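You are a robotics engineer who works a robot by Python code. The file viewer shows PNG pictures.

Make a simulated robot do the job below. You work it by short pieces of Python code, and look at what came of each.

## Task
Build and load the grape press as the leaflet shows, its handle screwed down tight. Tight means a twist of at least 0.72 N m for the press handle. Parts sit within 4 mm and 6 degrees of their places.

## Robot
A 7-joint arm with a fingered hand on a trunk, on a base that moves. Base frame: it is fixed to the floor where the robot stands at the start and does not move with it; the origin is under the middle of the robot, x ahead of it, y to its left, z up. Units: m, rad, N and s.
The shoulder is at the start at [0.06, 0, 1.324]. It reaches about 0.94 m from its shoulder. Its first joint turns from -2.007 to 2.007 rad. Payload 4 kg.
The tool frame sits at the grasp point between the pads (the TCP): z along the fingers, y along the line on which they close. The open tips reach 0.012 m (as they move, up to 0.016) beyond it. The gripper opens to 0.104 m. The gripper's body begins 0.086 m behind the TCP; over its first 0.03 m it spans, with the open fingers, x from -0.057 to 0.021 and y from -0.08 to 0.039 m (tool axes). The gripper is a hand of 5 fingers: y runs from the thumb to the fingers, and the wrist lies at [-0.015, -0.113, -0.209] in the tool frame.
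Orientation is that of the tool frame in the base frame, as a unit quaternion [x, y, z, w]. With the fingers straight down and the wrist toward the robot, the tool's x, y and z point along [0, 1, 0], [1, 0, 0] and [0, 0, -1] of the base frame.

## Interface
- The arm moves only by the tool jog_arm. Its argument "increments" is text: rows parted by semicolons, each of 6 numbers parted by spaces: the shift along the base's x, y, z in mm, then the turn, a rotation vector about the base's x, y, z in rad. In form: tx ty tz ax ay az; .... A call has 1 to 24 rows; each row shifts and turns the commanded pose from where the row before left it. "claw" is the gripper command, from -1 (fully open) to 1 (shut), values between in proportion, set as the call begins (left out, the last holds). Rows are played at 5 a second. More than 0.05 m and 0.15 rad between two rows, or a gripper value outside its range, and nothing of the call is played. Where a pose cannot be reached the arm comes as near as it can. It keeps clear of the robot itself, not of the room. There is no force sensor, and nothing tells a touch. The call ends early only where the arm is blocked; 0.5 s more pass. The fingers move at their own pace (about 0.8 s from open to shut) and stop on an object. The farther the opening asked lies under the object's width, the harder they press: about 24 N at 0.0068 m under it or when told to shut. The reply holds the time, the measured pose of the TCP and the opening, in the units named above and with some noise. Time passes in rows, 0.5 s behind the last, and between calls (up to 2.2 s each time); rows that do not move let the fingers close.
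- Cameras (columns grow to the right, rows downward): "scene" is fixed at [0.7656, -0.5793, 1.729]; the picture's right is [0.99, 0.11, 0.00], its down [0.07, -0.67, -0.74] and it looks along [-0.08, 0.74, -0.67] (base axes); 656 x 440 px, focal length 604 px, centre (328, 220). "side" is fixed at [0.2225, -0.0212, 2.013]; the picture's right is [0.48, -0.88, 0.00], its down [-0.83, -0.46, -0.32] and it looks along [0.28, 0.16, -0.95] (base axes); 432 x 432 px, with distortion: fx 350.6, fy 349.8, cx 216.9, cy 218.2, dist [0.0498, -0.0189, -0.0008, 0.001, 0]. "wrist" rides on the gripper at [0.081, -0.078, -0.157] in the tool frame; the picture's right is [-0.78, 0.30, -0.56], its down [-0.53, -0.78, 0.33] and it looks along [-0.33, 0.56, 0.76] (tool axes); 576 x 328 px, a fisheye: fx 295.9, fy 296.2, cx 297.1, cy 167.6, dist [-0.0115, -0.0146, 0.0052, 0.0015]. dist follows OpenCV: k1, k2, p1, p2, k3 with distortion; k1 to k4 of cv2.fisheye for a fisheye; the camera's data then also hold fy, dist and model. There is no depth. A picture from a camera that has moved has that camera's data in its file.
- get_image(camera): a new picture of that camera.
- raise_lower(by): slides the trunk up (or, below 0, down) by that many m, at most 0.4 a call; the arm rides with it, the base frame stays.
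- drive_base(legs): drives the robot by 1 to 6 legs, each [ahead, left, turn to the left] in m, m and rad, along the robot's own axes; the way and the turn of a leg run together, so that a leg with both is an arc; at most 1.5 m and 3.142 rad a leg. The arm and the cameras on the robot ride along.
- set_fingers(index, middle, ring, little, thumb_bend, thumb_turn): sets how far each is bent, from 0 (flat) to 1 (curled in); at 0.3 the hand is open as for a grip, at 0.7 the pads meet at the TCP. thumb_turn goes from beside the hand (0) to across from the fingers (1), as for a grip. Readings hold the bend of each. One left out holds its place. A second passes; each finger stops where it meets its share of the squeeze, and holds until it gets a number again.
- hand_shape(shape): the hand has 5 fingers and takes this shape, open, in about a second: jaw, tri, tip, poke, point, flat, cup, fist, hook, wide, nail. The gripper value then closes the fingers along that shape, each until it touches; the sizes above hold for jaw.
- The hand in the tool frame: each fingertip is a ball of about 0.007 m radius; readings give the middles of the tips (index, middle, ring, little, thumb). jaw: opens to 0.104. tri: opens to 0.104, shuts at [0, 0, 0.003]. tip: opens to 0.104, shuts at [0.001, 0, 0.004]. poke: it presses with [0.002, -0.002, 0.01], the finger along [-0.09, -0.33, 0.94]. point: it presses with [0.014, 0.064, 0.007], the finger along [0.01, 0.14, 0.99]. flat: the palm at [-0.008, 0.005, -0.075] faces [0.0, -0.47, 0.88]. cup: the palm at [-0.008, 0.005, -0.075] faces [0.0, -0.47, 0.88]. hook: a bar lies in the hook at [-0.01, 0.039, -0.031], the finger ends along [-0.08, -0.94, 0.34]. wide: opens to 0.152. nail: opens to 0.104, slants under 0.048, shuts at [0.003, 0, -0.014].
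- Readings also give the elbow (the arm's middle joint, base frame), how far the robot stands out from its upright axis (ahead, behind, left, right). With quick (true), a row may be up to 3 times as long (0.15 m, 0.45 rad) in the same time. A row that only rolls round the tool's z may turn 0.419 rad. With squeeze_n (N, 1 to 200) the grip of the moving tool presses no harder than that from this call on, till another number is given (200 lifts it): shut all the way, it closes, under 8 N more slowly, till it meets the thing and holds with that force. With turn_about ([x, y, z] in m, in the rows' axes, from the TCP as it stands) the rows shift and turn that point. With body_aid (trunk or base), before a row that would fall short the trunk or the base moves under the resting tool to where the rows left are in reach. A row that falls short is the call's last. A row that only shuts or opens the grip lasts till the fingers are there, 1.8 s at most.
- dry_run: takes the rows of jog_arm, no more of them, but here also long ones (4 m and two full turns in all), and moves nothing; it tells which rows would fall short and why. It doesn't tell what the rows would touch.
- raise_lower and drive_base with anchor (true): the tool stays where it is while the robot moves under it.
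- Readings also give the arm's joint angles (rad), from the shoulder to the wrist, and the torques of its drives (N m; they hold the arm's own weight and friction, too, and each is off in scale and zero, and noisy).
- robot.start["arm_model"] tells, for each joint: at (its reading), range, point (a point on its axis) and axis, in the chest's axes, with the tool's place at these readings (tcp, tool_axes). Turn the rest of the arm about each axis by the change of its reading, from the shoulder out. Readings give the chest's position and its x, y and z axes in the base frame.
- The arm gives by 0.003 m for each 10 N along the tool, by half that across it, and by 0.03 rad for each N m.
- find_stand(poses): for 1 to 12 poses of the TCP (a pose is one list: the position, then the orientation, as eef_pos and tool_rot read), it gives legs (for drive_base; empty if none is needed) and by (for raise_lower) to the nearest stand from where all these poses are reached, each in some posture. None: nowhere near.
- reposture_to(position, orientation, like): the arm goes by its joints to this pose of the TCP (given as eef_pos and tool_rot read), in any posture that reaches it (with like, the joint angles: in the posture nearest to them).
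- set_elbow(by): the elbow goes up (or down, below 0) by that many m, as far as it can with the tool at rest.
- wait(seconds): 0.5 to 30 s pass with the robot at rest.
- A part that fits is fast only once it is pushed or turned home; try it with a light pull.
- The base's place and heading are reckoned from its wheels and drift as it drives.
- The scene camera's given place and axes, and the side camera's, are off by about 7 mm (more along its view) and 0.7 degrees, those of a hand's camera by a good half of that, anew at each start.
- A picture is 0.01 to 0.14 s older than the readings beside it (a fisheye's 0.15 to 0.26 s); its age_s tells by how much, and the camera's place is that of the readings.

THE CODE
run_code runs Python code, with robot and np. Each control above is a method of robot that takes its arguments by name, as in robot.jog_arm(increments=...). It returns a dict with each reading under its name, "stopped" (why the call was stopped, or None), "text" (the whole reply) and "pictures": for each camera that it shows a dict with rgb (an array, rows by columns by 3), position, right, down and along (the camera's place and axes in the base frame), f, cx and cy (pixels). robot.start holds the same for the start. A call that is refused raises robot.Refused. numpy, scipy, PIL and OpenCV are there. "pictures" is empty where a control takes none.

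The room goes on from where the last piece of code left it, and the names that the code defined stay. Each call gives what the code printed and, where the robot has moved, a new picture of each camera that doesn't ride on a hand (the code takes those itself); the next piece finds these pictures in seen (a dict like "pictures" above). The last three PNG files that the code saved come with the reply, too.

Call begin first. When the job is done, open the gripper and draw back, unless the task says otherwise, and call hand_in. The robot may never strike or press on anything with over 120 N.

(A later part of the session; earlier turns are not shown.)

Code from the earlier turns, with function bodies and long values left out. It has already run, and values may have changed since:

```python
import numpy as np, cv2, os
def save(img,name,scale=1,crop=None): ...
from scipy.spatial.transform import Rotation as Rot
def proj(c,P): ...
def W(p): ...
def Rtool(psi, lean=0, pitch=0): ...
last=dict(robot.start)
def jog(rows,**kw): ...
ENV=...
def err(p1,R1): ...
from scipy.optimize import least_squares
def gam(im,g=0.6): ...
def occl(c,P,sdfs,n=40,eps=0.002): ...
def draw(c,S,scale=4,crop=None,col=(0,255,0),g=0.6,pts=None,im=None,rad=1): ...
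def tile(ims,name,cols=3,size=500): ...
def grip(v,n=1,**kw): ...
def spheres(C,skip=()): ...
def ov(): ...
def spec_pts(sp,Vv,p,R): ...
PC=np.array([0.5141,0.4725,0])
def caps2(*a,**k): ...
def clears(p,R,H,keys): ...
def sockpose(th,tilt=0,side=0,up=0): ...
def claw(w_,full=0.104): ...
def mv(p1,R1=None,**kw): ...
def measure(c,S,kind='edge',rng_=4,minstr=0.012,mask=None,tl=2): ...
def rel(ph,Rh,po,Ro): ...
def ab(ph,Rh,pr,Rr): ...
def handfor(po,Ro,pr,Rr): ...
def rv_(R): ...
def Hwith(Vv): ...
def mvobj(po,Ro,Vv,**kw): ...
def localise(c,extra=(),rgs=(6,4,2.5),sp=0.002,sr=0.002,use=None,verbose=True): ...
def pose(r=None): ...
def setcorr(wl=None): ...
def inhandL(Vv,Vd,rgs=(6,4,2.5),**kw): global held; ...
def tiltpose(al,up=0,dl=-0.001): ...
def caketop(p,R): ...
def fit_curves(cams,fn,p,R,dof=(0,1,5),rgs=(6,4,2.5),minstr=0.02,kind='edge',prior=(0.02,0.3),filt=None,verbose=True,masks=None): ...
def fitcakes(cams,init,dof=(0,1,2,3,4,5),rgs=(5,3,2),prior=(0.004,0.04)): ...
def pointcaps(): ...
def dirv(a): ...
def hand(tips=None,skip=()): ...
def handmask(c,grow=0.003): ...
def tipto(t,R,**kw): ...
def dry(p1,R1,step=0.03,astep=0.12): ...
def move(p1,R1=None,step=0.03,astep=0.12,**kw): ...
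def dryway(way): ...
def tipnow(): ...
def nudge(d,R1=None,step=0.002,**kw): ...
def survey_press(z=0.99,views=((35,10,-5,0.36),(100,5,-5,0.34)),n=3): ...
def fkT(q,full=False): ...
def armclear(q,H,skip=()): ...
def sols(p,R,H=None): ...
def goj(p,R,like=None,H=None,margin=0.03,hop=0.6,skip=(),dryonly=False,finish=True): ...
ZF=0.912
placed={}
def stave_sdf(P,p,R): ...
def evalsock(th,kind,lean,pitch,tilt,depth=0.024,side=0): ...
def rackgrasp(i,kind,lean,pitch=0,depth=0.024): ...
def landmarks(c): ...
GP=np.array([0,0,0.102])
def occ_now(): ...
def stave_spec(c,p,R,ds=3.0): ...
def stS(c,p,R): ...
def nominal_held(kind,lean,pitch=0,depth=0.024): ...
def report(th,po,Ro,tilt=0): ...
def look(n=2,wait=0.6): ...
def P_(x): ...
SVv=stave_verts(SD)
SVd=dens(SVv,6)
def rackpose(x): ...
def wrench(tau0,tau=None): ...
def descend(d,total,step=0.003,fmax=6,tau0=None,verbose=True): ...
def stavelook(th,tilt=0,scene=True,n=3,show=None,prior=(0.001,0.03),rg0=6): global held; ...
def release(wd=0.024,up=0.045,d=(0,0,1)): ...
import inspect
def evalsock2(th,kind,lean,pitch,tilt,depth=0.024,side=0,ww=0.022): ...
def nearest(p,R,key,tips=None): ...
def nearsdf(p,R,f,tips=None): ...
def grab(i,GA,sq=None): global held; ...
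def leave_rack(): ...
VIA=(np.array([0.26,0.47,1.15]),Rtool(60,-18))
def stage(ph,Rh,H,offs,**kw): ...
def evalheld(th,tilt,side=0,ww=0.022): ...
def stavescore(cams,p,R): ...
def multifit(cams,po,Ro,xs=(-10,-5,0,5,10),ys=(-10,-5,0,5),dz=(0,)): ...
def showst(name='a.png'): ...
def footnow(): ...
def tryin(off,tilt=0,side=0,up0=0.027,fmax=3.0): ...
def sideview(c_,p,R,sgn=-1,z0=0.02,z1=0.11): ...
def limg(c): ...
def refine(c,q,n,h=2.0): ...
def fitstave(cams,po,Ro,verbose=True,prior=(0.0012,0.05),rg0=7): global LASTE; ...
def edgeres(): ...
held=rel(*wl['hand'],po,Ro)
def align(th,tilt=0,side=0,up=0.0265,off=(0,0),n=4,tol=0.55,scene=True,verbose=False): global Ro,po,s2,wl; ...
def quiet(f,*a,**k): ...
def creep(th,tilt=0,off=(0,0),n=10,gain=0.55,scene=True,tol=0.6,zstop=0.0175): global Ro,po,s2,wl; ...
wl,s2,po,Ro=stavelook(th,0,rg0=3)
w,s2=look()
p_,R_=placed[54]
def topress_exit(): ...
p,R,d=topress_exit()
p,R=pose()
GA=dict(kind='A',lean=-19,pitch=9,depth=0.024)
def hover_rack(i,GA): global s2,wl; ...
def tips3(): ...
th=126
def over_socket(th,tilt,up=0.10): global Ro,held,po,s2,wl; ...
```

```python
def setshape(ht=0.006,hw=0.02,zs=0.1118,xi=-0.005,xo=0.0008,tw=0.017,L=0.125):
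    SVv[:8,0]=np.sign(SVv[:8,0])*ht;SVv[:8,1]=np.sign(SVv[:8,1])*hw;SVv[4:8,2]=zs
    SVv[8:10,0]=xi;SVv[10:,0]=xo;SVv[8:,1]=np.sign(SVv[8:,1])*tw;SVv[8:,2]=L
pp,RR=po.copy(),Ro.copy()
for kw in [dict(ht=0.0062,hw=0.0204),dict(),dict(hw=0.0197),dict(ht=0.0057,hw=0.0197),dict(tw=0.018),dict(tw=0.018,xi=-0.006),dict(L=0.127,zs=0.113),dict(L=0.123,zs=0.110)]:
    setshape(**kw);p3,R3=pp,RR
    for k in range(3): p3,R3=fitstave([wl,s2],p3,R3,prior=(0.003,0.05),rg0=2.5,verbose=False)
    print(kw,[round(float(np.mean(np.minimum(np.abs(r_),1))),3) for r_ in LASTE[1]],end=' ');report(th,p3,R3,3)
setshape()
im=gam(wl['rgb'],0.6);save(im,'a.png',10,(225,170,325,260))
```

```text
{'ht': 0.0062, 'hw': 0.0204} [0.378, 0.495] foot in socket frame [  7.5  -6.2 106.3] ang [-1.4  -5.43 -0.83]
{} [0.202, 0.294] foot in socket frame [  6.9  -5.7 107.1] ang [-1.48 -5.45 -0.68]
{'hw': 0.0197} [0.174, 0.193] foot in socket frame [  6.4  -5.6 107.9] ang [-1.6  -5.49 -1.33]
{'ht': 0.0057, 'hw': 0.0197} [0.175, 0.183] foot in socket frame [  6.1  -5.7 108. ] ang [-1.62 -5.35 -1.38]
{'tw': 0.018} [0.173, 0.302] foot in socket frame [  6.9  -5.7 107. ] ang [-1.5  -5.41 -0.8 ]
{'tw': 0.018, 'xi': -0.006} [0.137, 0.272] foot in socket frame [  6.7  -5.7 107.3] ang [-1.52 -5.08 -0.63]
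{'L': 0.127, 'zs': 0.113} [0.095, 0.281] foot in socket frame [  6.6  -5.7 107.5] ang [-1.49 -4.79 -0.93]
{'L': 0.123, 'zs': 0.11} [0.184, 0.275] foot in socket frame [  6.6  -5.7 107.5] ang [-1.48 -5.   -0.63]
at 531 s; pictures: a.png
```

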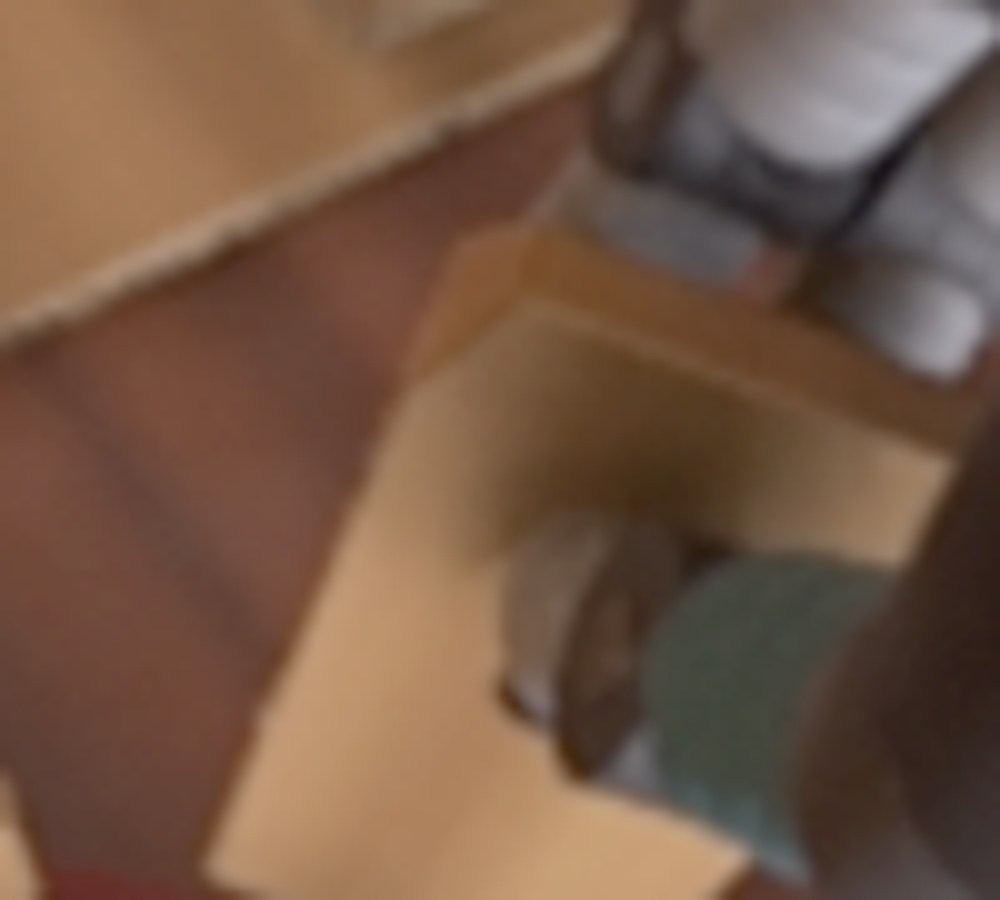

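```python
setshape(ht=0.006,hw=0.0198,tw=0.0175,xi=-0.0058,L=0.126,zs=0.1125)
for k in range(3): po,Ro=fitstave([wl,s2],po,Ro,prior=(0.003,0.05),rg0=2.5,verbose=False)
report(th,po,Ro,3);held=rel(*wl['hand'],po,Ro)
TL,SD=4,0.3
mvobj(*sockpose(th,TL,SD,0.095),SVd,margin=0.003,step=0.005)
mvobj(*sockpose(th,TL,SD,0.072),SVd,margin=0.001,step=0.008)
wl,s2,po,Ro=stavelook(th,TL,rg0=3,prior=(0.001,0.02));edgeres();print(tips3())
print(evalheld(th,TL,SD));showst()
```

```text
foot in socket frame [  6.6  -5.7 107.6] ang [-1.59 -5.44 -1.07]
loc {'sock': 8, 'rim': 22, 'plate': 37, 'block': 75, 'stave': 66} med 0.17 hand shift [-0.3 -1.6 -0.6] [ 0.16 -0.06  0.07]
stave fit [(79, 0.22), (45, 0.26)] [ 0.8 -0.2 -0.6] [ 1.1  0.3 -0.1]
foot in socket frame [-0.1  2.1 71.1] ang [ 1.78  0.81 -0.15]
{(0, 1): (16, -0.0), (0, 4): (10, 0.07), (3, 1): (4, 0.06), (3, 7): (21, -0.81), (5, 1): (21, -0.26), (9, 5): (1, 1.48), (9, 8): (3, 0.05), (11, 10): (3, -0.3)}
{(0, 2): (2, 0.4), (0, 4): (18, -0.88), (5, 1): (7, 0.07), (6, 2): (16, -0.03), (9, 5): (2, 0.46)}
(0.0066, [[9.7, 10.3, 4.1], [-8.5, 11.1, 4.4], [0.5, -10.5, 3.6]])
[(12.7, 19.0, 32.6), (7.4, 18.7, 20.7), (5.4, 18.4, 18.6), (3.4, 9.2, 16.7), (3.5, 5.9, 16.7), (3.5, 5.9, 20.3), (3.4, 10.7, 20.5), (5.9, 16.6, 21.1)]
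at 534 s; pictures: scene, side, a.png
```

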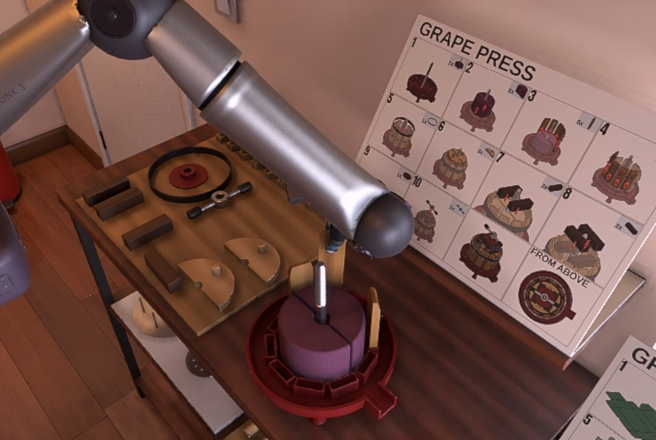

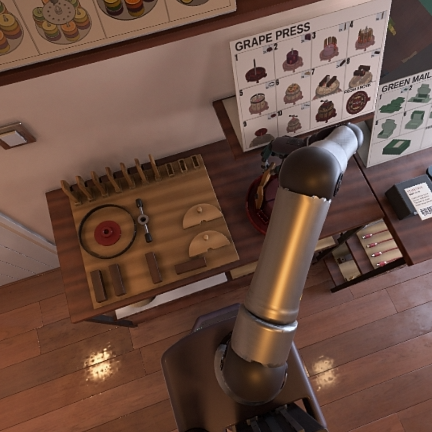

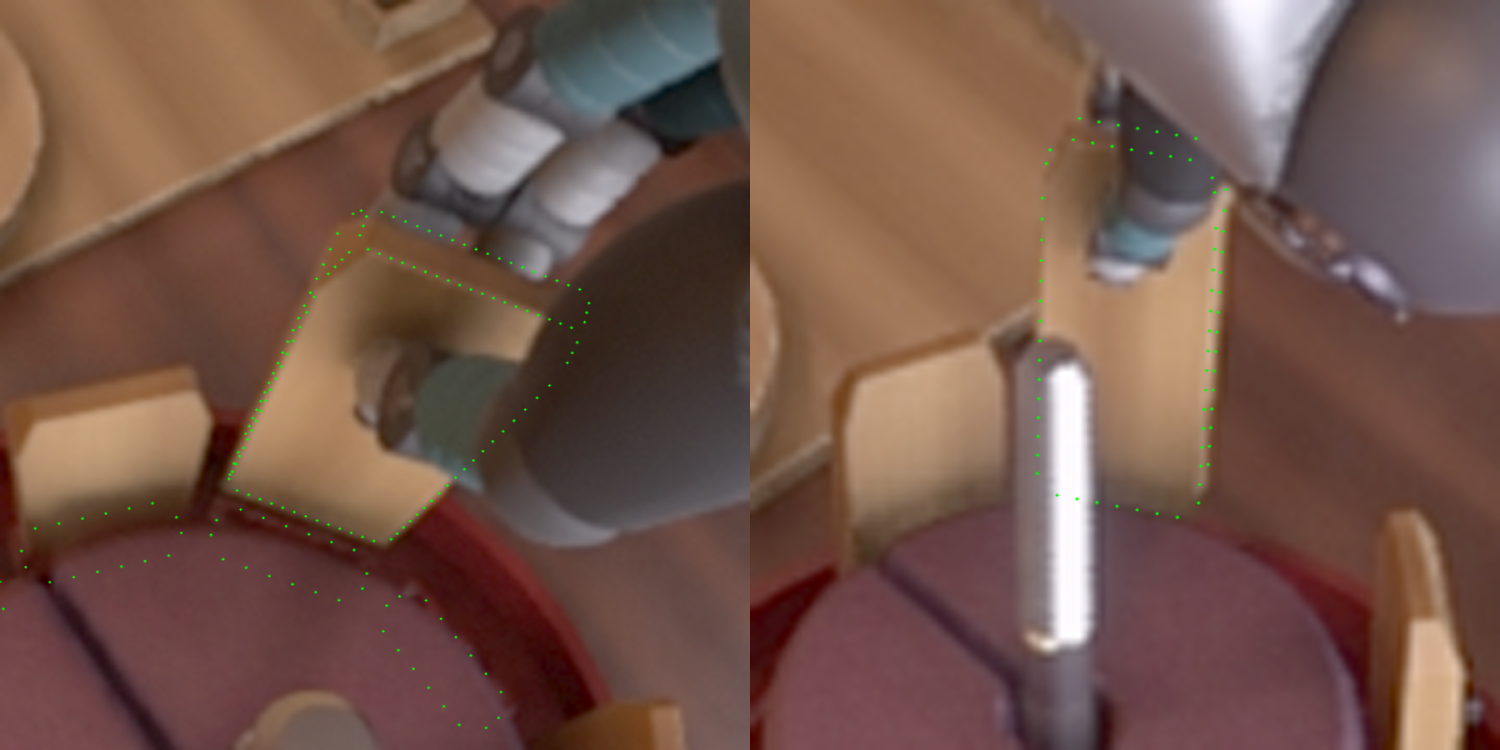

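```python
def fitstave(cams,po,Ro,verbose=True,prior=(0.0012,0.05),rg0=7,zfix=None):
    g0=po+Ro@GP;pw=np.array([prior[0]]*3+[prior[1],prior[1],0.03]);y=np.zeros(6)
    def P_(y):
        R=Ro@Rot.from_rotvec(y[3:]).as_matrix();return g0+Ro@y[:3]-R@GP,R
    for it,rg in enumerate((rg0,min(rg0,4),2.5,2,1.8)):
        E=[];p,R=P_(y)
        for c in cams:
            sp=stave_spec(c,p,R,2.5);S=spec_pts(sp,SVv,p,R);zl=((S[:,:3]-p)@R)[:,2];k=0.8 if c.get('model')!='fisheye' else 1
            ok,q,n,st=measure(c,S,'edge',max(1.6,rg*k),0.025)
            ok&=~occl(c,S[:,:3],[ENV['cakeA'],ENV['spindle'],ENV['shelf'],ENV['staves']],70,0.0015)&(S[:,2]>0.936)
            if it<2: ok&=(zl<0.085)
            uv=proj(c,S[:,:3]);D=uv[:,None]-uv[None];dn=np.abs((D*n[:,None]).sum(2));dt=np.abs(D[...,0]*n[:,None,1]-D[...,1]*n[:,None,0])
            oth=(sp[:,None,0]!=sp[None,:,0])|(sp[:,None,1]!=sp[None,:,1]);par=np.abs(n@n.T)>0.9
            gap=np.where(oth&par&(dt<2),dn,99).min(1);sil=sp[:,3]>0
            ok&=sil|(gap>2.6)
            wt=np.where(gap<0.8,1.0,np.where(gap<2.6,0.45,np.where(gap<max(3,rg*k),0.5,1.0)))*np.minimum(1,st/0.08)
            if ok.sum()>1:
                q=np.where((gap>2.2)[:,None]|(gap<1.2)[:,None]|(st>0.2)[:,None],refine(c,q,n),q);E.append((c,sp[ok],q[ok],n[ok],wt[ok]))
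        sg=max(0.5,rg/5)
        def raw(y): return [((proj(c,spec_pts(sp,SVv,*P_(y))[:,:3])-q)*n).sum(1) for c,sp,q,n,wt in E]
        def f(y):
            r1=np.concatenate(raw(y))/sg
            return np.r_[np.sign(r1)*np.sqrt(np.log1p(r1**2))*np.concatenate([e[4] for e in E]),y/pw*(1 if it>=2 else np.array([4,4,4,1,1,4])),0 if zfix is None else (P_(y)[0][2]-zfix)/0.0001]
        y=least_squares(f,y,x_scale=pw).x
    global LASTE;LASTE=(E,raw(y))
    if verbose: print('stave fit',[(len(r_),float(np.median(np.abs(r_)).round(2))) for r_ in raw(y)],(y[:3]*1000).round(1),np.degrees(y[3:]).round(1))
    return P_(y)
for dz in (0,-0.004):
    p3,R3=po+[0,0,dz]-sockpose(th)[1][:,0]*dz*0.6,Ro
    for k in range(4): p3,R3=fitstave([wl,s2],p3,R3,prior=(0.003,0.05),rg0=2.5,verbose=False)
    report(th,p3,R3,TL);edgeres()
po,Ro=p3,R3;held=rel(*wl['hand'],po,Ro);showst()
```

```text
foot in socket frame [ 0.1  2.1 70.3] ang [1.98 0.88 0.46]
{(0, 1): (16, -0.01), (0, 4): (10, 0.02), (3, 1): (4, 0.02), (3, 7): (21, -0.66), (9, 5): (1, 1.35), (9, 8): (4, 0.05), (11, 10): (3, -0.32)}
{(0, 2): (1, -0.0), (5, 1): (6, -0.21), (6, 2): (16, -0.15), (9, 5): (2, 0.03)}
foot in socket frame [ 0.1  2.1 70.3] ang [1.98 0.88 0.46]
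{(0, 1): (16, -0.01), (0, 4): (10, 0.02), (3, 1): (4, 0.03), (3, 7): (21, -0.65), (9, 5): (1, 1.36), (9, 8): (4, 0.05), (11, 10): (3, -0.35)}
{(0, 2): (1, -0.0), (5, 1): (6, -0.21), (6, 2): (16, -0.15), (9, 5): (2, 0.03)}
at 534 s; pictures: a.png
```

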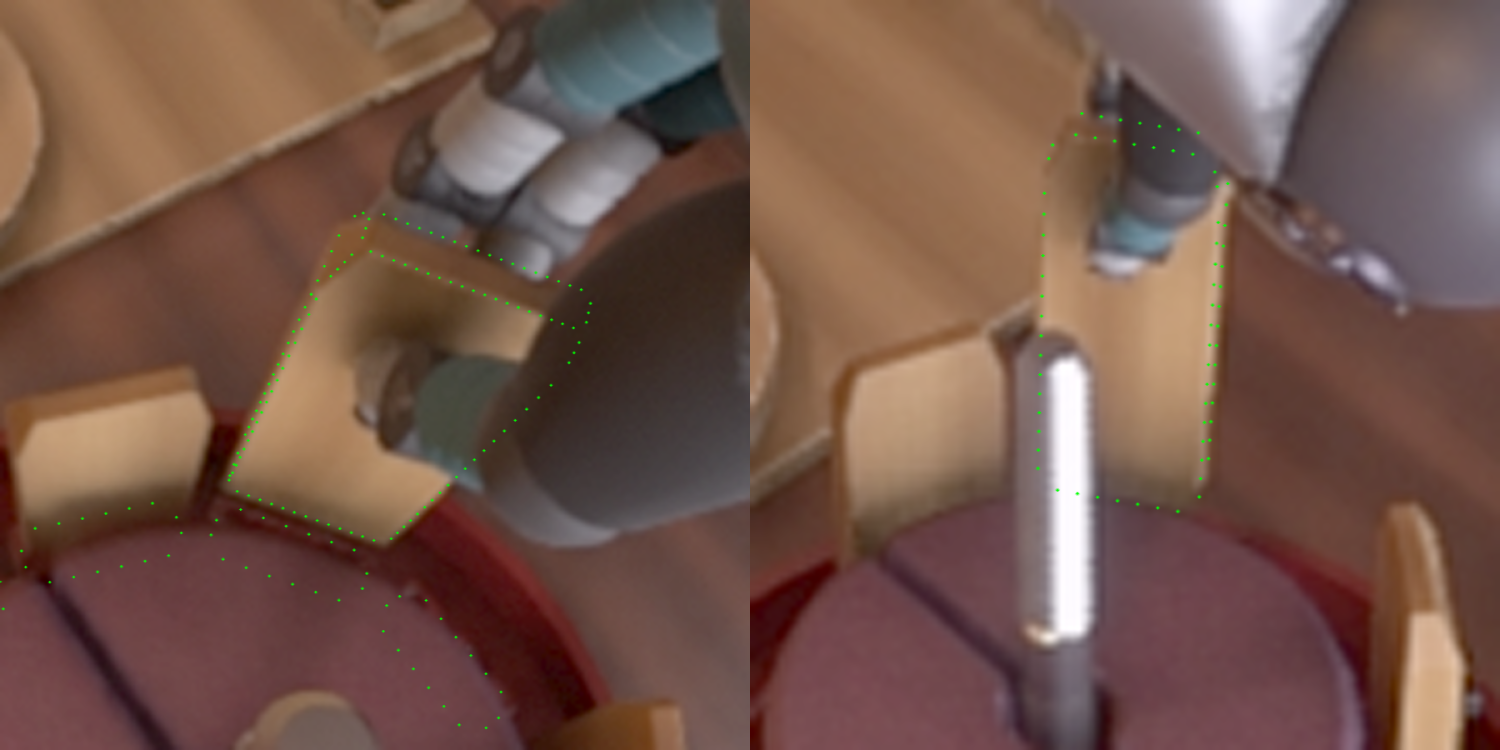

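```python
mvobj(*sockpose(th,TL,SD,0.066),SVd,check=False,step=0.004);jog([np.zeros(6)])
print(footnow()*1000)
d,F=descend([0,0,-1],0.036,0.004,2.0)
wl,s2,po,Ro=stavelook(th,TL,rg0=2.5,prior=(0.0008,0.012));edgeres();print(tips3())
print(clears(*pose(),hand(),['shelf','leaflet','spindle','staves']));showst()
save(gam(wl['rgb'],0.6),'b.png',2.5)
```

```text
[ 1.7697  0.0184 64.2395]
[(np.float64(4.2), [-0.0, -0.0, -0.0]), (np.float64(7.9), [-0.5, 0.1, -0.4]), (np.float64(12.0), [-0.1, 0.1, -0.2]), (np.float64(16.4), [-0.0, 0.3, -0.5]), (np.float64(18.2), [-0.3, 0.0, -0.1]), (np.float64(23.7), [-0.4, 0.1, -0.2]), (np.float64(27.2), [0.0, 0.2, 0.2]), (np.float64(30.9), [-0.3, 0.2, -0.1]), (np.float64(34.1), [-0.2, 0.1, -0.1])]
loc {'sock': 8, 'rim': 19, 'plate': 39, 'block': 79, 'stave': 44, 'shelf': 1} med 0.16 hand shift [-0.3 -0.9 -0. ] [ 0.13 -0.04  0.02]
stave fit [(31, 0.23), (8, 0.2)] [-0.2 -0.4 -0.1] [0.  0.2 0.2]
foot in socket frame [ 1.2 -0.4 30.5] ang [ 0.34 -0.14  0.25]
{(0, 4): (2, -0.02), (3, 7): (20, -0.02), (9, 5): (1, 0.17), (9, 8): (4, 0.14), (11, 10): (4, -0.51)}
{(6, 2): (6, -0.3), (9, 5): (2, -0.03)}
(0.0061, [[8.4, 10.6, 4.2], [-7.7, 10.3, 4.2], [0.5, -10.5, 3.6]])
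{'shelf': 6.5, 'leaflet': 11.6, 'spindle': 19.1, 'staves': 17.5}
at 542 s; pictures: scene, side, a.png, b.png
```

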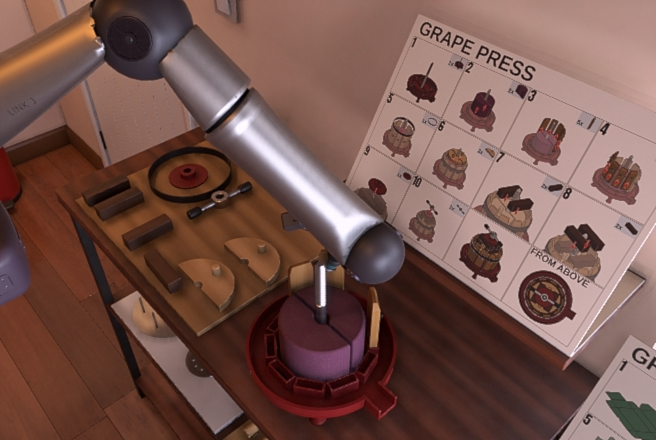

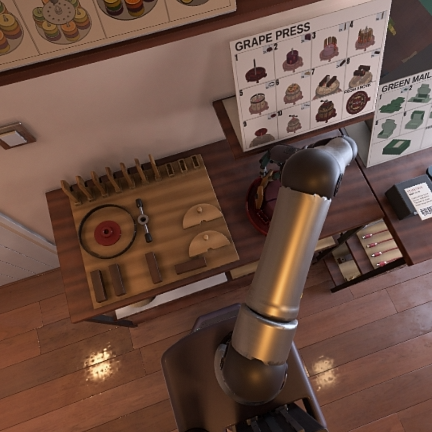

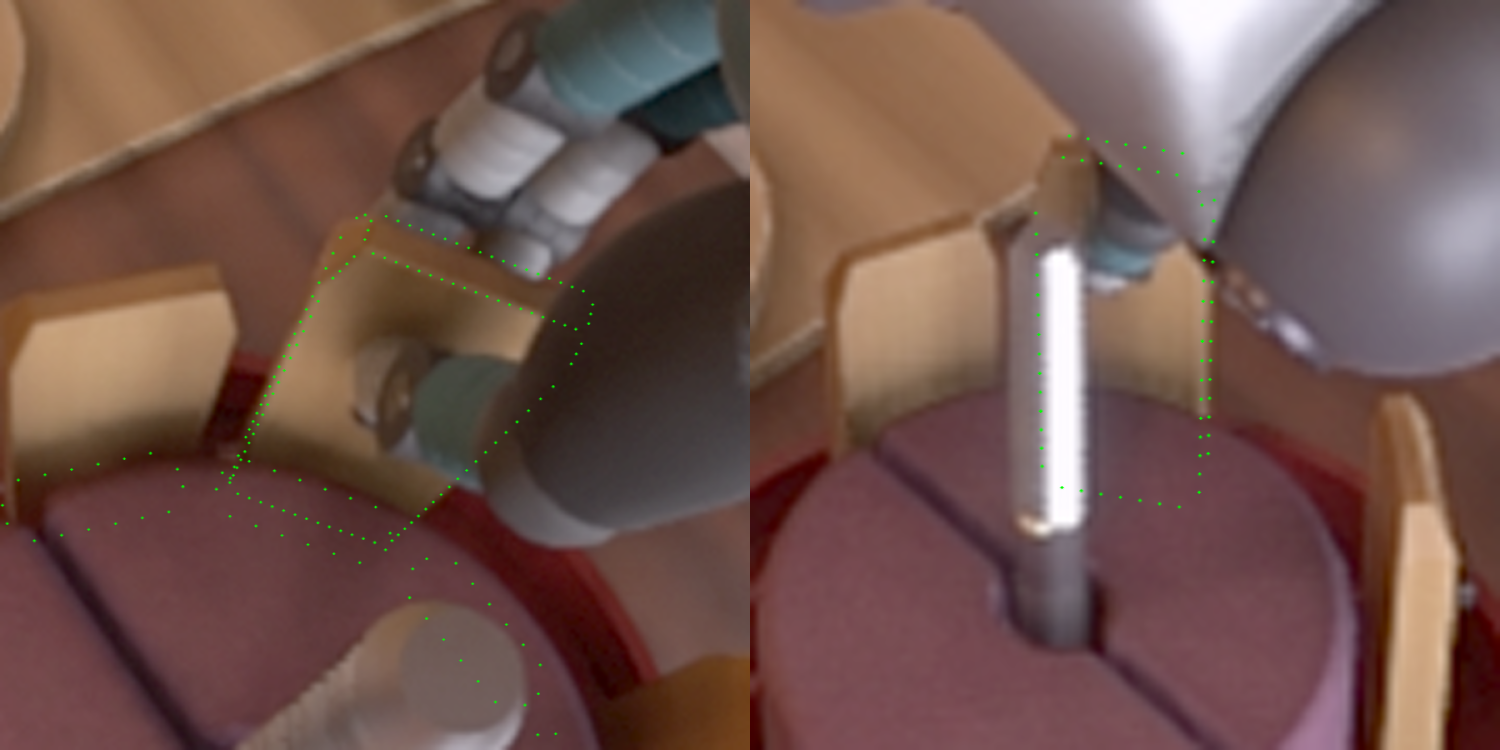

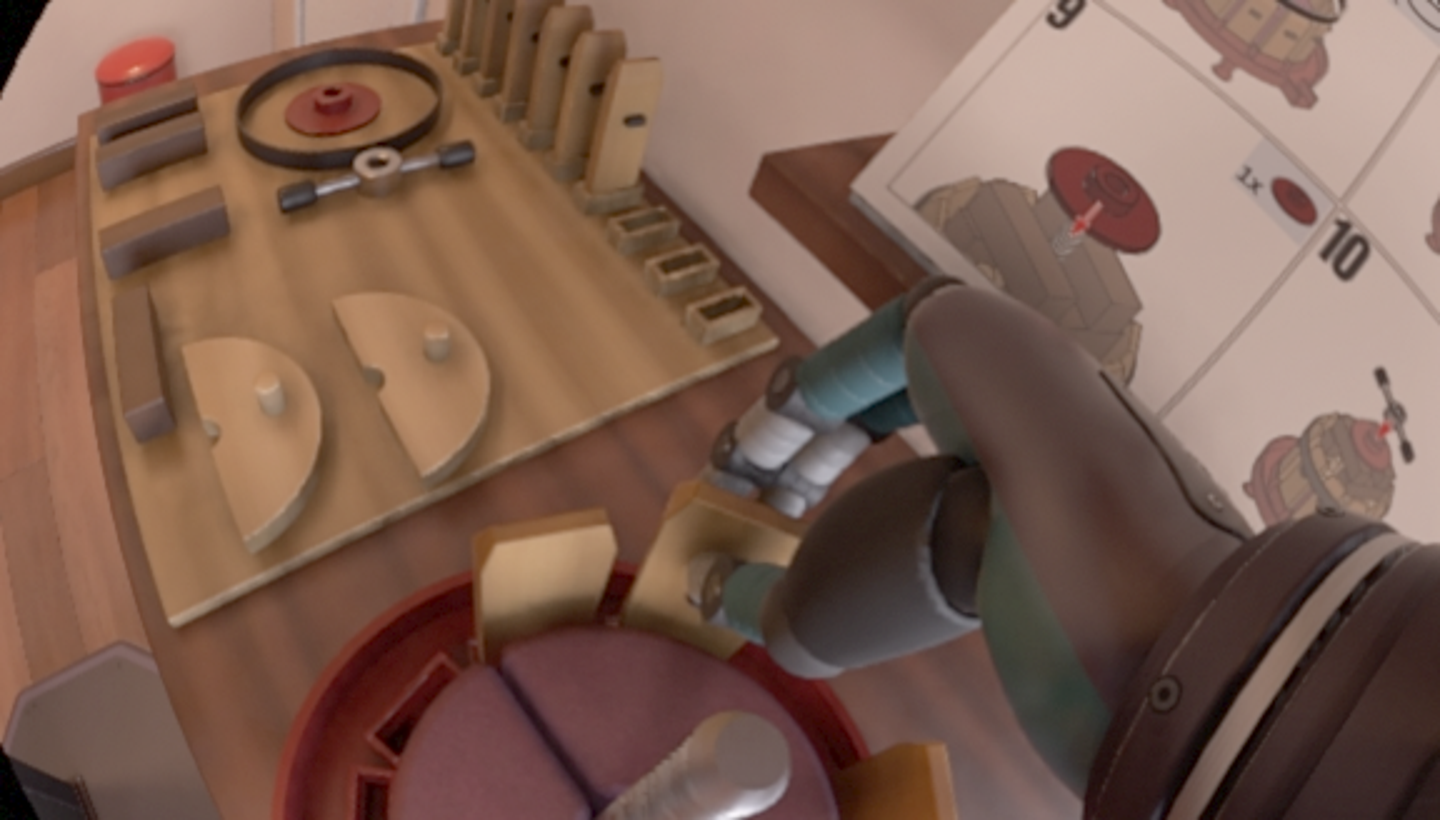

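```python
def creep(th,tilt=0,off=(0,0),n=12,gain=0.55,scene=True,tol=0.6,zstop=0.016,prior=(0.001,0.012),fmax=1.8,tau0=None,zslow=25):
    global wl,s2,po,Ro,TAU0
    ps,R0=sockpose(th);TAU0=np.array(last['joint torques']) if tau0 is None else tau0
    for k in range(n):
        e=R0.T@(po-ps)*1000;e[:2]-=off;F=wrench(TAU0);lat=np.abs(e[:2]).max()
        print(k,'foot',e.round(1),'ang',rv_(sockpose(th,tilt)[1].T@Ro).round(1),'F',(R0.T@F).round(1))
        if e[2]<zstop*1000: return True
        if F[2]>fmax or np.linalg.norm(F[:2])>3: return False
        dz=-0.0015 if lat<tol else (-0.0012 if e[2]>zslow else -0.0003)
        if e[2]<19.5 or e[2]>29: dz=-0.002
        d=R0@np.r_[-gain*e[:2]*0.001,dz];jog([np.r_[W(d)*1000,0,0,0],np.zeros(6)])
        wl,s2,po,Ro=quiet(stavelook,th,tilt,scene=scene,rg0=2.2,prior=prior)
    return None
print(creep(th,TL,off=(0.3,0),prior=(0.0003,0.003),n=14));showst()
```

```text
0 foot [ 0.9 -0.4 30.5] ang [ 0.3 -0.1  0.2] F [0. 0. 0.]
1 foot [ 0.3 -1.  28.2] ang [ 0.4 -0.1  0.4] F [-0.  0. -0.]
2 foot [ 0.2 -0.2 27.4] ang [ 0.4 -0.1  0.6] F [-0.   0.1 -0. ]
3 foot [ 0.2 -0.1 25.8] ang [ 0.4 -0.1  0.5] F [-0. -0.  0.]
4 foot [ 0.3 -0.4 23.9] ang [ 0.4 -0.1  0.5] F [ 0.  -0.  -0.1]
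5 foot [-0.4 -0.6 22.9] ang [ 0.4 -0.1  1.7] F [-0.1  0.1  0.4]
6 foot [ 0.1 -0.5 22.8] ang [ 0.3 -0.1  1.8] F [-0.  -0.6  3.9]
False
at 549 s; pictures: scene, side, a.png
```

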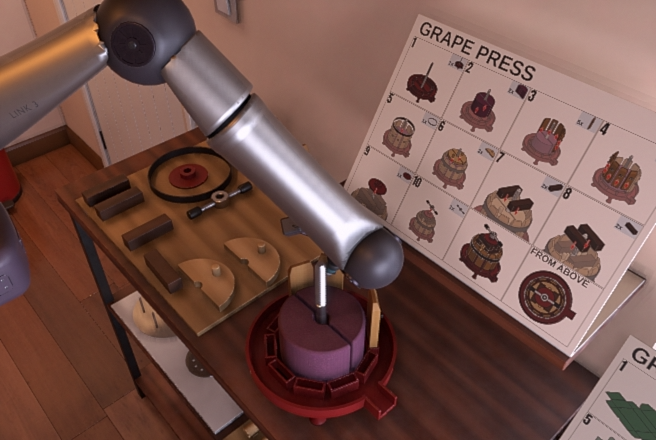

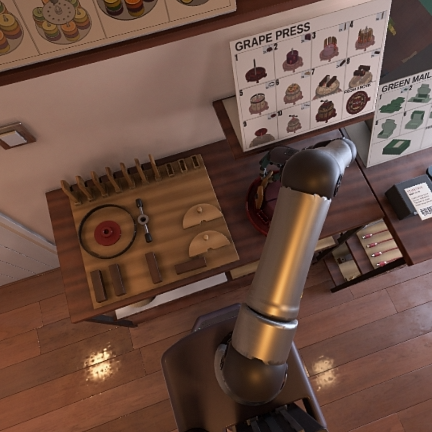

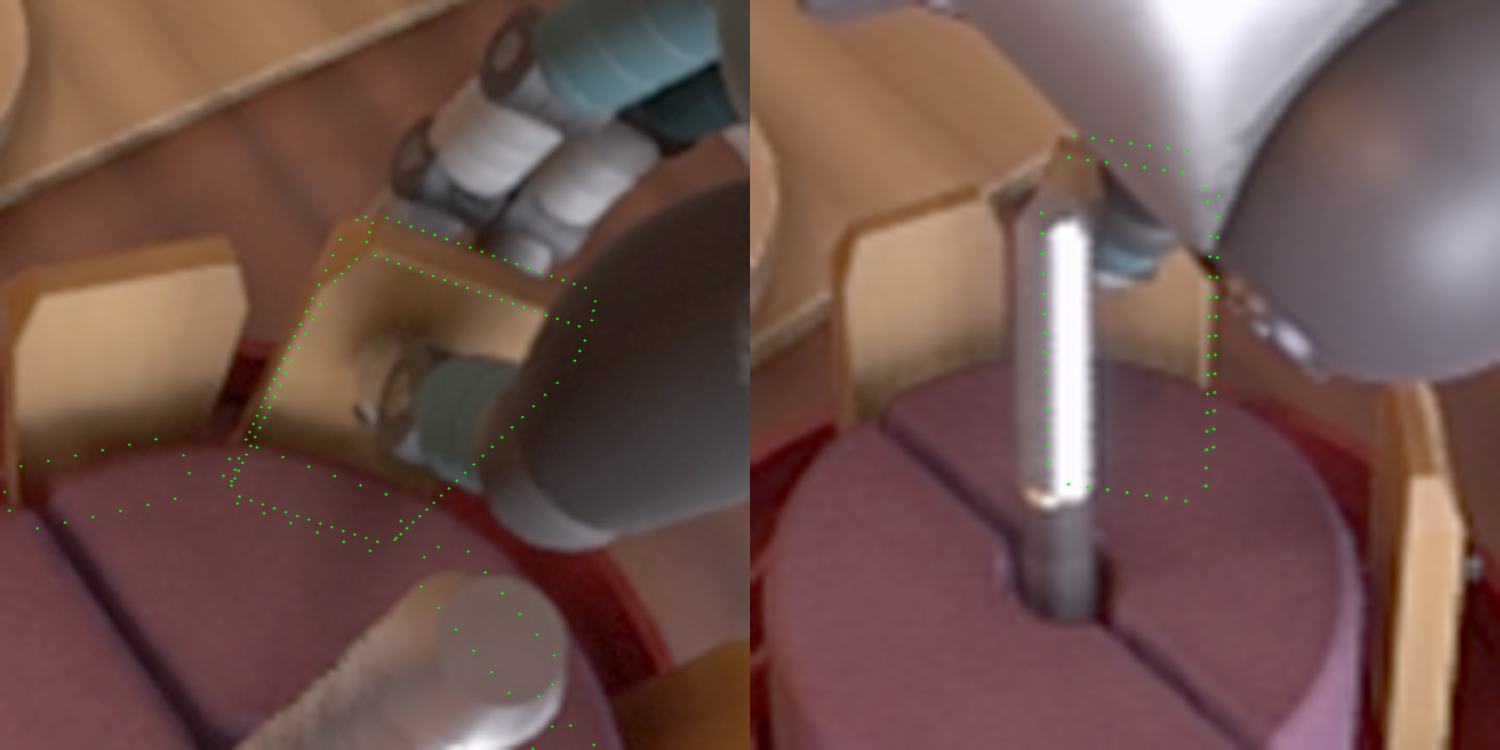

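```python
nudge([0,0,0.006],step=0.003);jog([np.zeros(6)])
wl,s2,po,Ro=stavelook(th,TL,rg0=2.5,prior=(0.0005,0.006));edgeres()
c=proj(s2,(po+Ro[:,2]*0.08)[None])[0].astype(int)
tile([draw(wl,np.zeros((1,6)),10,(225,175,310,260)),draw(wl,stS(wl,po,Ro),10,(225,175,310,260)),draw(s2,stS(s2,po,Ro),16,(c[0]-25,c[1]-25,c[0]+25,c[1]+25))],'a.png',3,620)
```

```text
loc {'sock': 6, 'rim': 18, 'plate': 39, 'block': 79, 'stave': 42, 'shelf': 1} med 0.18 hand shift [ 0.  -1.8  1. ] [ 0.09 -0.09 -0.  ]
stave fit [(27, 0.2), (6, 0.7)] [ 0.1 -0.1  0.1] [0. 0. 0.]
foot in socket frame [ 0.7 -0.1 26.8] ang [ 0.31 -0.05  1.85]
{(0, 4): (1, 1.56), (3, 7): (18, -0.11), (9, 5): (2, -0.29), (9, 8): (3, 0.2), (11, 10): (3, -0.45)}
{(6, 2): (5, -0.76), (9, 5): (1, -0.49)}
at 551 s; pictures: scene, side, a.png
```

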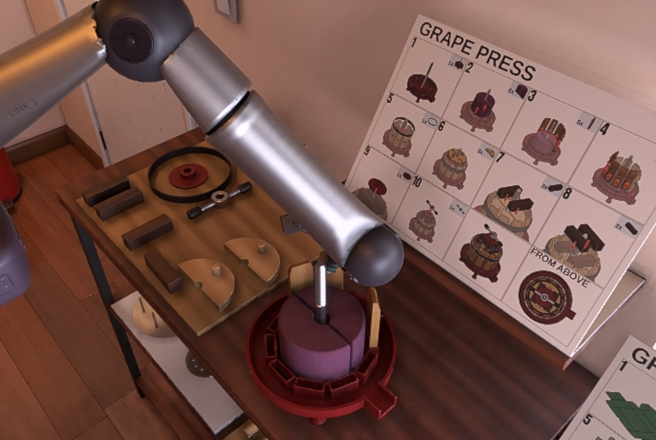

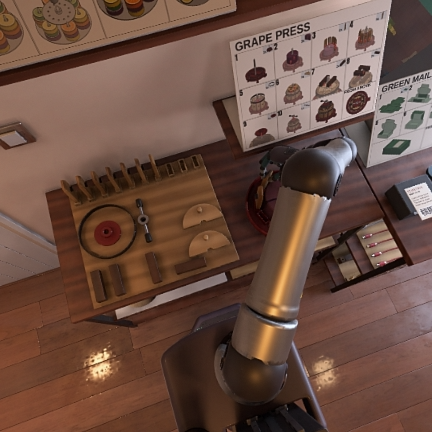

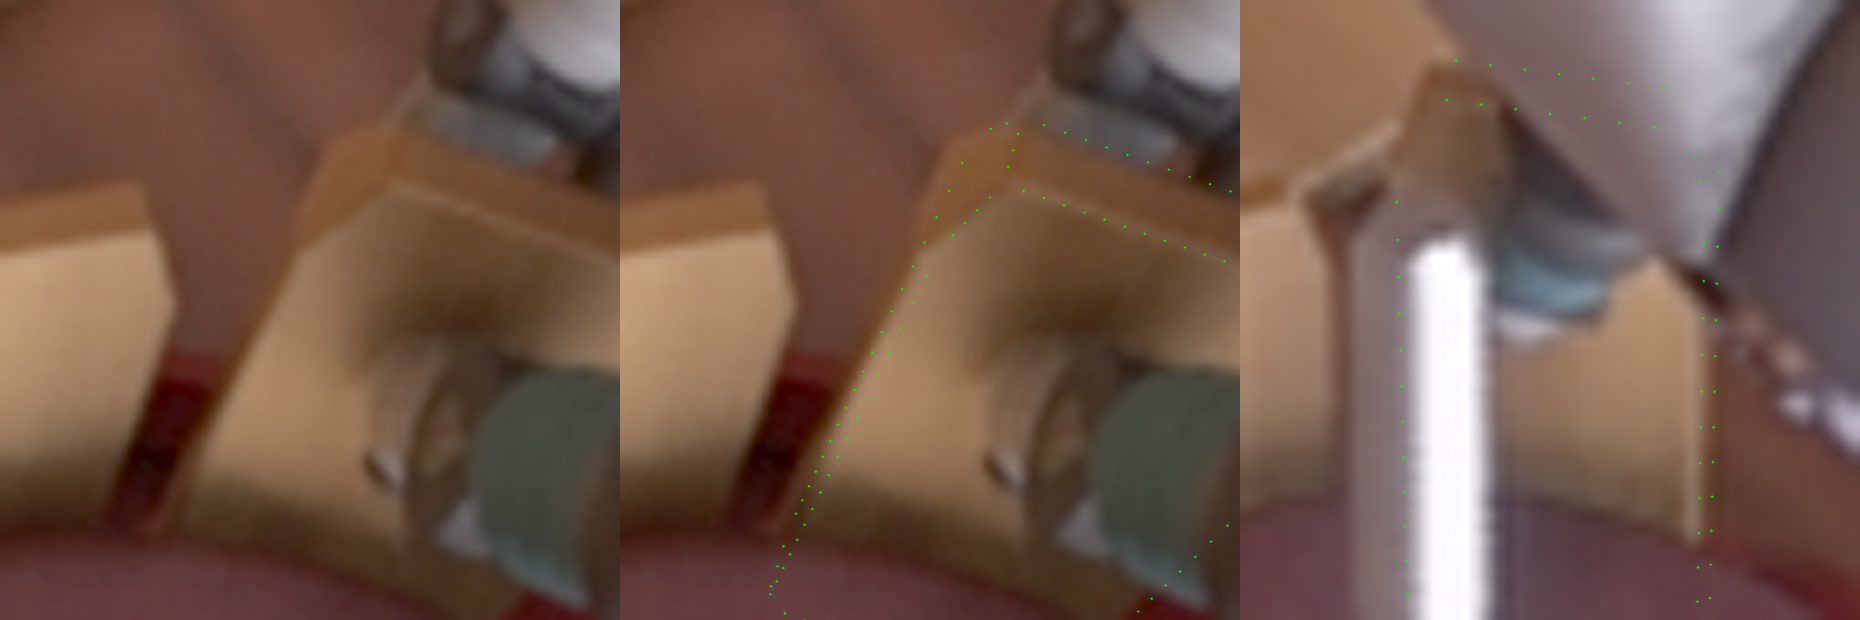

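```python
src=inspect.getsource(fitstave).replace("ok&=sil|(gap>2.6)","ok&=((gap>2.6)|(sil if k<1 else (~sil|(gap<0.5)&sil)))").replace("np.where(gap<2.6,0.45,","np.where(gap<2.6,0.7,")
exec(src);FITSRC=src
for k in range(3): po,Ro=fitstave([wl,s2],po,Ro,prior=(0.001,0.012),rg0=2.5,verbose=False)
report(th,po,Ro,TL);edgeres();held=rel(*wl['hand'],po,Ro)
tile([draw(wl,stS(wl,po,Ro),10,(225,175,310,260)),draw(s2,stS(s2,po,Ro),16,(c[0]-25,c[1]-25,c[0]+25,c[1]+25))],'a.png',2,620)
```

```text
foot in socket frame [ 0.6  1.4 26.1] ang [ 0.31 -0.05  4.04]
{(0, 4): (1, -0.29), (3, 7): (3, 0.17), (5, 1): (12, -0.32), (9, 5): (3, 0.61), (9, 8): (3, 0.25), (11, 10): (4, -0.36)}
{(6, 2): (5, 0.23), (9, 5): (2, 0.26)}
at 551 s; pictures: a.png
```

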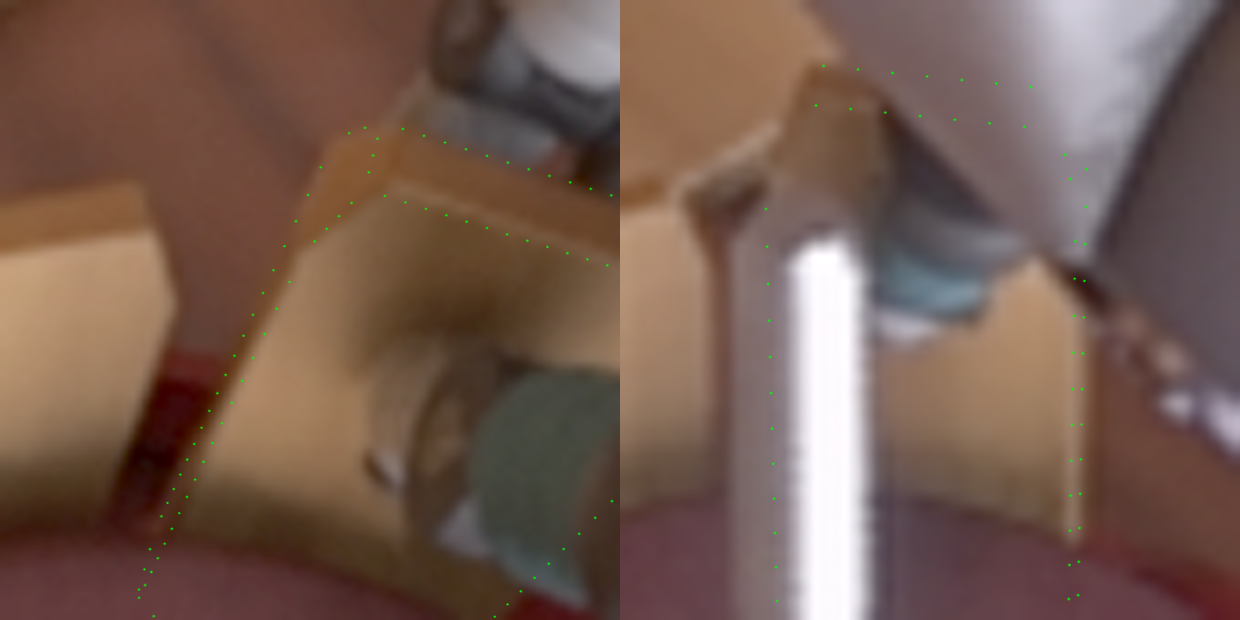

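```python
def thumbmask(c,grow=0.0005):
    H=spheres([k for k in caps2(c['tips']) if k[4] in('th','t4','palm','cuff')]);p,R=c['hand'];P=H[:,:3]@R.T+p
    uv=proj(c,P);dist=np.linalg.norm(P-c['position'],axis=1);rad=np.arcsin(np.minimum(0.95,(H[:,3]+grow)/dist))*c['f']*1.04
    m=np.zeros(c['rgb'].shape[:2],np.uint8)
    for (u,v),r_ in zip(uv,rad): cv2.circle(m,(int(u),int(v)),int(r_+1),255,-1)
    return m
tm=thumbmask(wl)
im=gam(wl['rgb'],0.6).copy();ed=cv2.Canny(tm,50,100)>0;im[ed]=(0,255,0);ed=cv2.Canny(wl['mask'],50,100)>0;im[ed]=(0,0,255)
save(im,'a.png',8,(220,150,350,280))
```

```text
at 551 s; pictures: a.png
```

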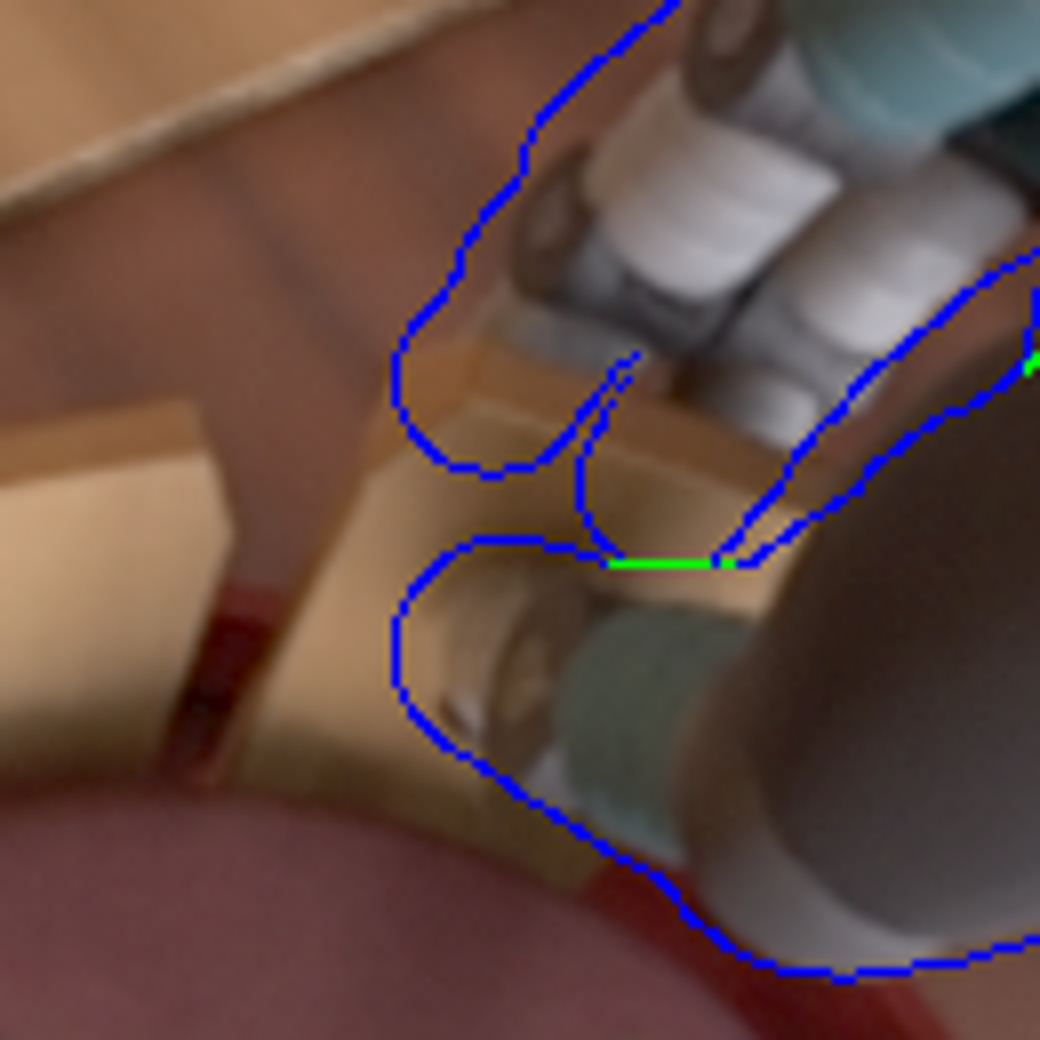

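```python
src=FITSRC.replace("max(1.6,rg*k),0.025)","max(1.6,rg*k),0.02,c.setdefault('tmask',thumbmask(c)) if k==1 and 'tmask' not in c else c.get('tmask'))")
exec(src);FITSRC=src
for k in range(4):
    po,Ro=fitstave([wl,s2],po,Ro,prior=(0.001,0.012),rg0=2.5,verbose=False);report(th,po,Ro,TL)
edgeres();held=rel(*wl['hand'],po,Ro);print(tips3())
def showE(name='a.png',box=(225,175,335,270),sc=10):
    ims=[]
    for (c_,sp,q,n,wt),r_ in zip(*LASTE):
        if c_.get('model')=='fisheye': b=box;s_=sc
        else:
            cc=proj(c_,(po+Ro[:,2]*0.06)[None])[0].astype(int);b=(cc[0]-35,cc[1]-35,cc[0]+35,cc[1]+35);s_=14
        im=draw(c_,stS(c_,po,Ro),s_,b)
        for u,v in q: cv2.circle(im,(int((u-b[0])*s_),int((v-b[1])*s_)),3,(255,0,0),-1)
        ims.append(im)
    tile(ims,name,2,800)
showE()
```

```text
foot in socket frame [ 0.6  1.6 25.6] ang [ 0.4  -0.01  3.51]
foot in socket frame [ 0.6  1.6 25.3] ang [0.4  0.06 3.42]
foot in socket frame [ 0.6  1.5 25.1] ang [0.4  0.14 3.4 ]
foot in socket frame [ 0.5  1.5 24.8] ang [0.37 0.3  3.61]
{(0, 4): (1, -0.21), (3, 7): (3, 0.25), (5, 1): (13, -0.18), (9, 5): (4, 1.07), (9, 8): (18, 0.18), (11, 7): (2, 0.0), (11, 10): (22, -0.08)}
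{(6, 2): (5, 0.23), (9, 5): (2, 0.07)}
(0.0066, [[9.3, 10.4, 3.7], [-9.7, 11.2, 4.3], [-0.4, -10.9, 3.2]])
at 551 s; pictures: a.png
```

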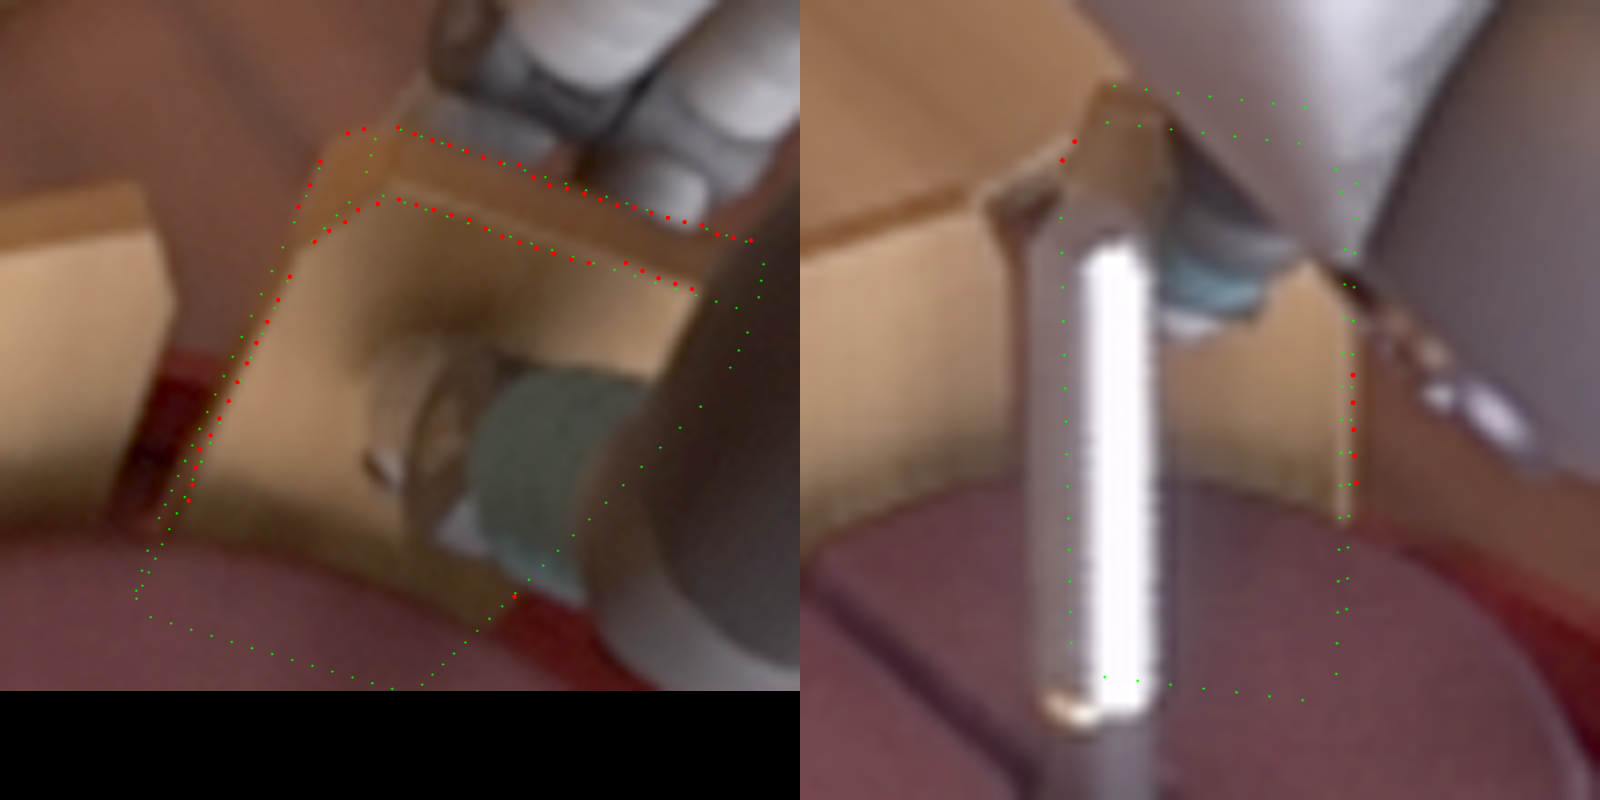

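```python
src=FITSRC.replace("            if it<2: ok&=(zl<0.085)\n","            if it<2: ok&=(zl<0.085)\n            ok&=~((np.minimum(sp[:,0],sp[:,1])>=8)&(sp[:,3]==0))\n")
exec(src);FITSRC=src
pp,RR=po.copy(),Ro.copy()
for L in (0.123,0.124,0.125,0.126,0.127):
    setshape(ht=0.006,hw=0.0199,tw=0.016,xi=-0.006,xo=-0.001,L=L,zs=L-0.013);p3,R3=pp,RR
    for k in range(4): p3,R3=fitstave([wl,s2],p3,R3,prior=(0.001,0.012),rg0=2.5,verbose=False,zfix=ZF+0.0262)
    print(L,end=' ');report(th,p3,R3,TL);edgeres();print('  pinch y',((rel(*wl['hand'],p3,R3)[0]+rel(*wl['hand'],p3,R3)[1]@GP)*1000).round(1))
```

```text
0.123 foot in socket frame [ 0.2  0.8 26.2] ang [ 0.24 -0.59 -2.57]
{(0, 4): (1, 1.74), (5, 1): (13, 0.17), (9, 5): (4, -0.3), (11, 10): (18, -0.13)}
{(6, 2): (5, -0.25), (9, 5): (1, -0.41)}
  pinch y [-2.7 -1.3 -0.4]
0.124 foot in socket frame [ 0.6  1.3 26.2] ang [0.24 0.14 3.43]
{(0, 4): (1, -0.02), (3, 7): (3, 0.01), (5, 1): (13, 0.04), (9, 5): (5, 0.01), (11, 7): (1, -1.2)}
{(6, 2): (5, 0.09), (9, 5): (2, -0.43)}
  pinch y [-2.1  0.4 -0. ]
0.125 foot in socket frame [ 2.1  2.1 26.2] ang [0.8  0.17 4.31]
{(3, 7): (4, 0.11), (5, 1): (14, -0.06), (9, 5): (5, 0.85), (11, 7): (3, -0.17), (11, 10): (20, 0.04)}
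{(6, 2): (5, 0.11), (9, 5): (1, -0.3)}
  pinch y [-2.3  2.   0.1]
0.126 foot in socket frame [ 0.1  1.6 26.2] ang [0.51 0.76 3.87]
{(0, 4): (1, -0.2), (3, 7): (4, 0.14), (5, 1): (14, -0.11), (9, 5): (5, 1.01), (11, 7): (3, -0.1), (11, 10): (20, 0.13)}
{(6, 2): (5, 0.14), (9, 5): (1, 0.0)}
  pinch y [-2.2  1.  -0.1]
0.127 foot in socket frame [ 0.4  1.6 26.2] ang [0.46 0.36 3.9 ]
{(0, 4): (1, -0.19), (3, 7): (4, 0.15), (5, 1): (14, -0.13), (9, 5): (5, 0.95), (11, 7): (3, -0.05), (11, 10): (20, 0.12)}
{(6, 2): (5, 0.15), (9, 5): (1, 0.16)}
  pinch y [-2.2  0.6 -0.1]
at 551 s; pictures: none, as the robot has not moved
```

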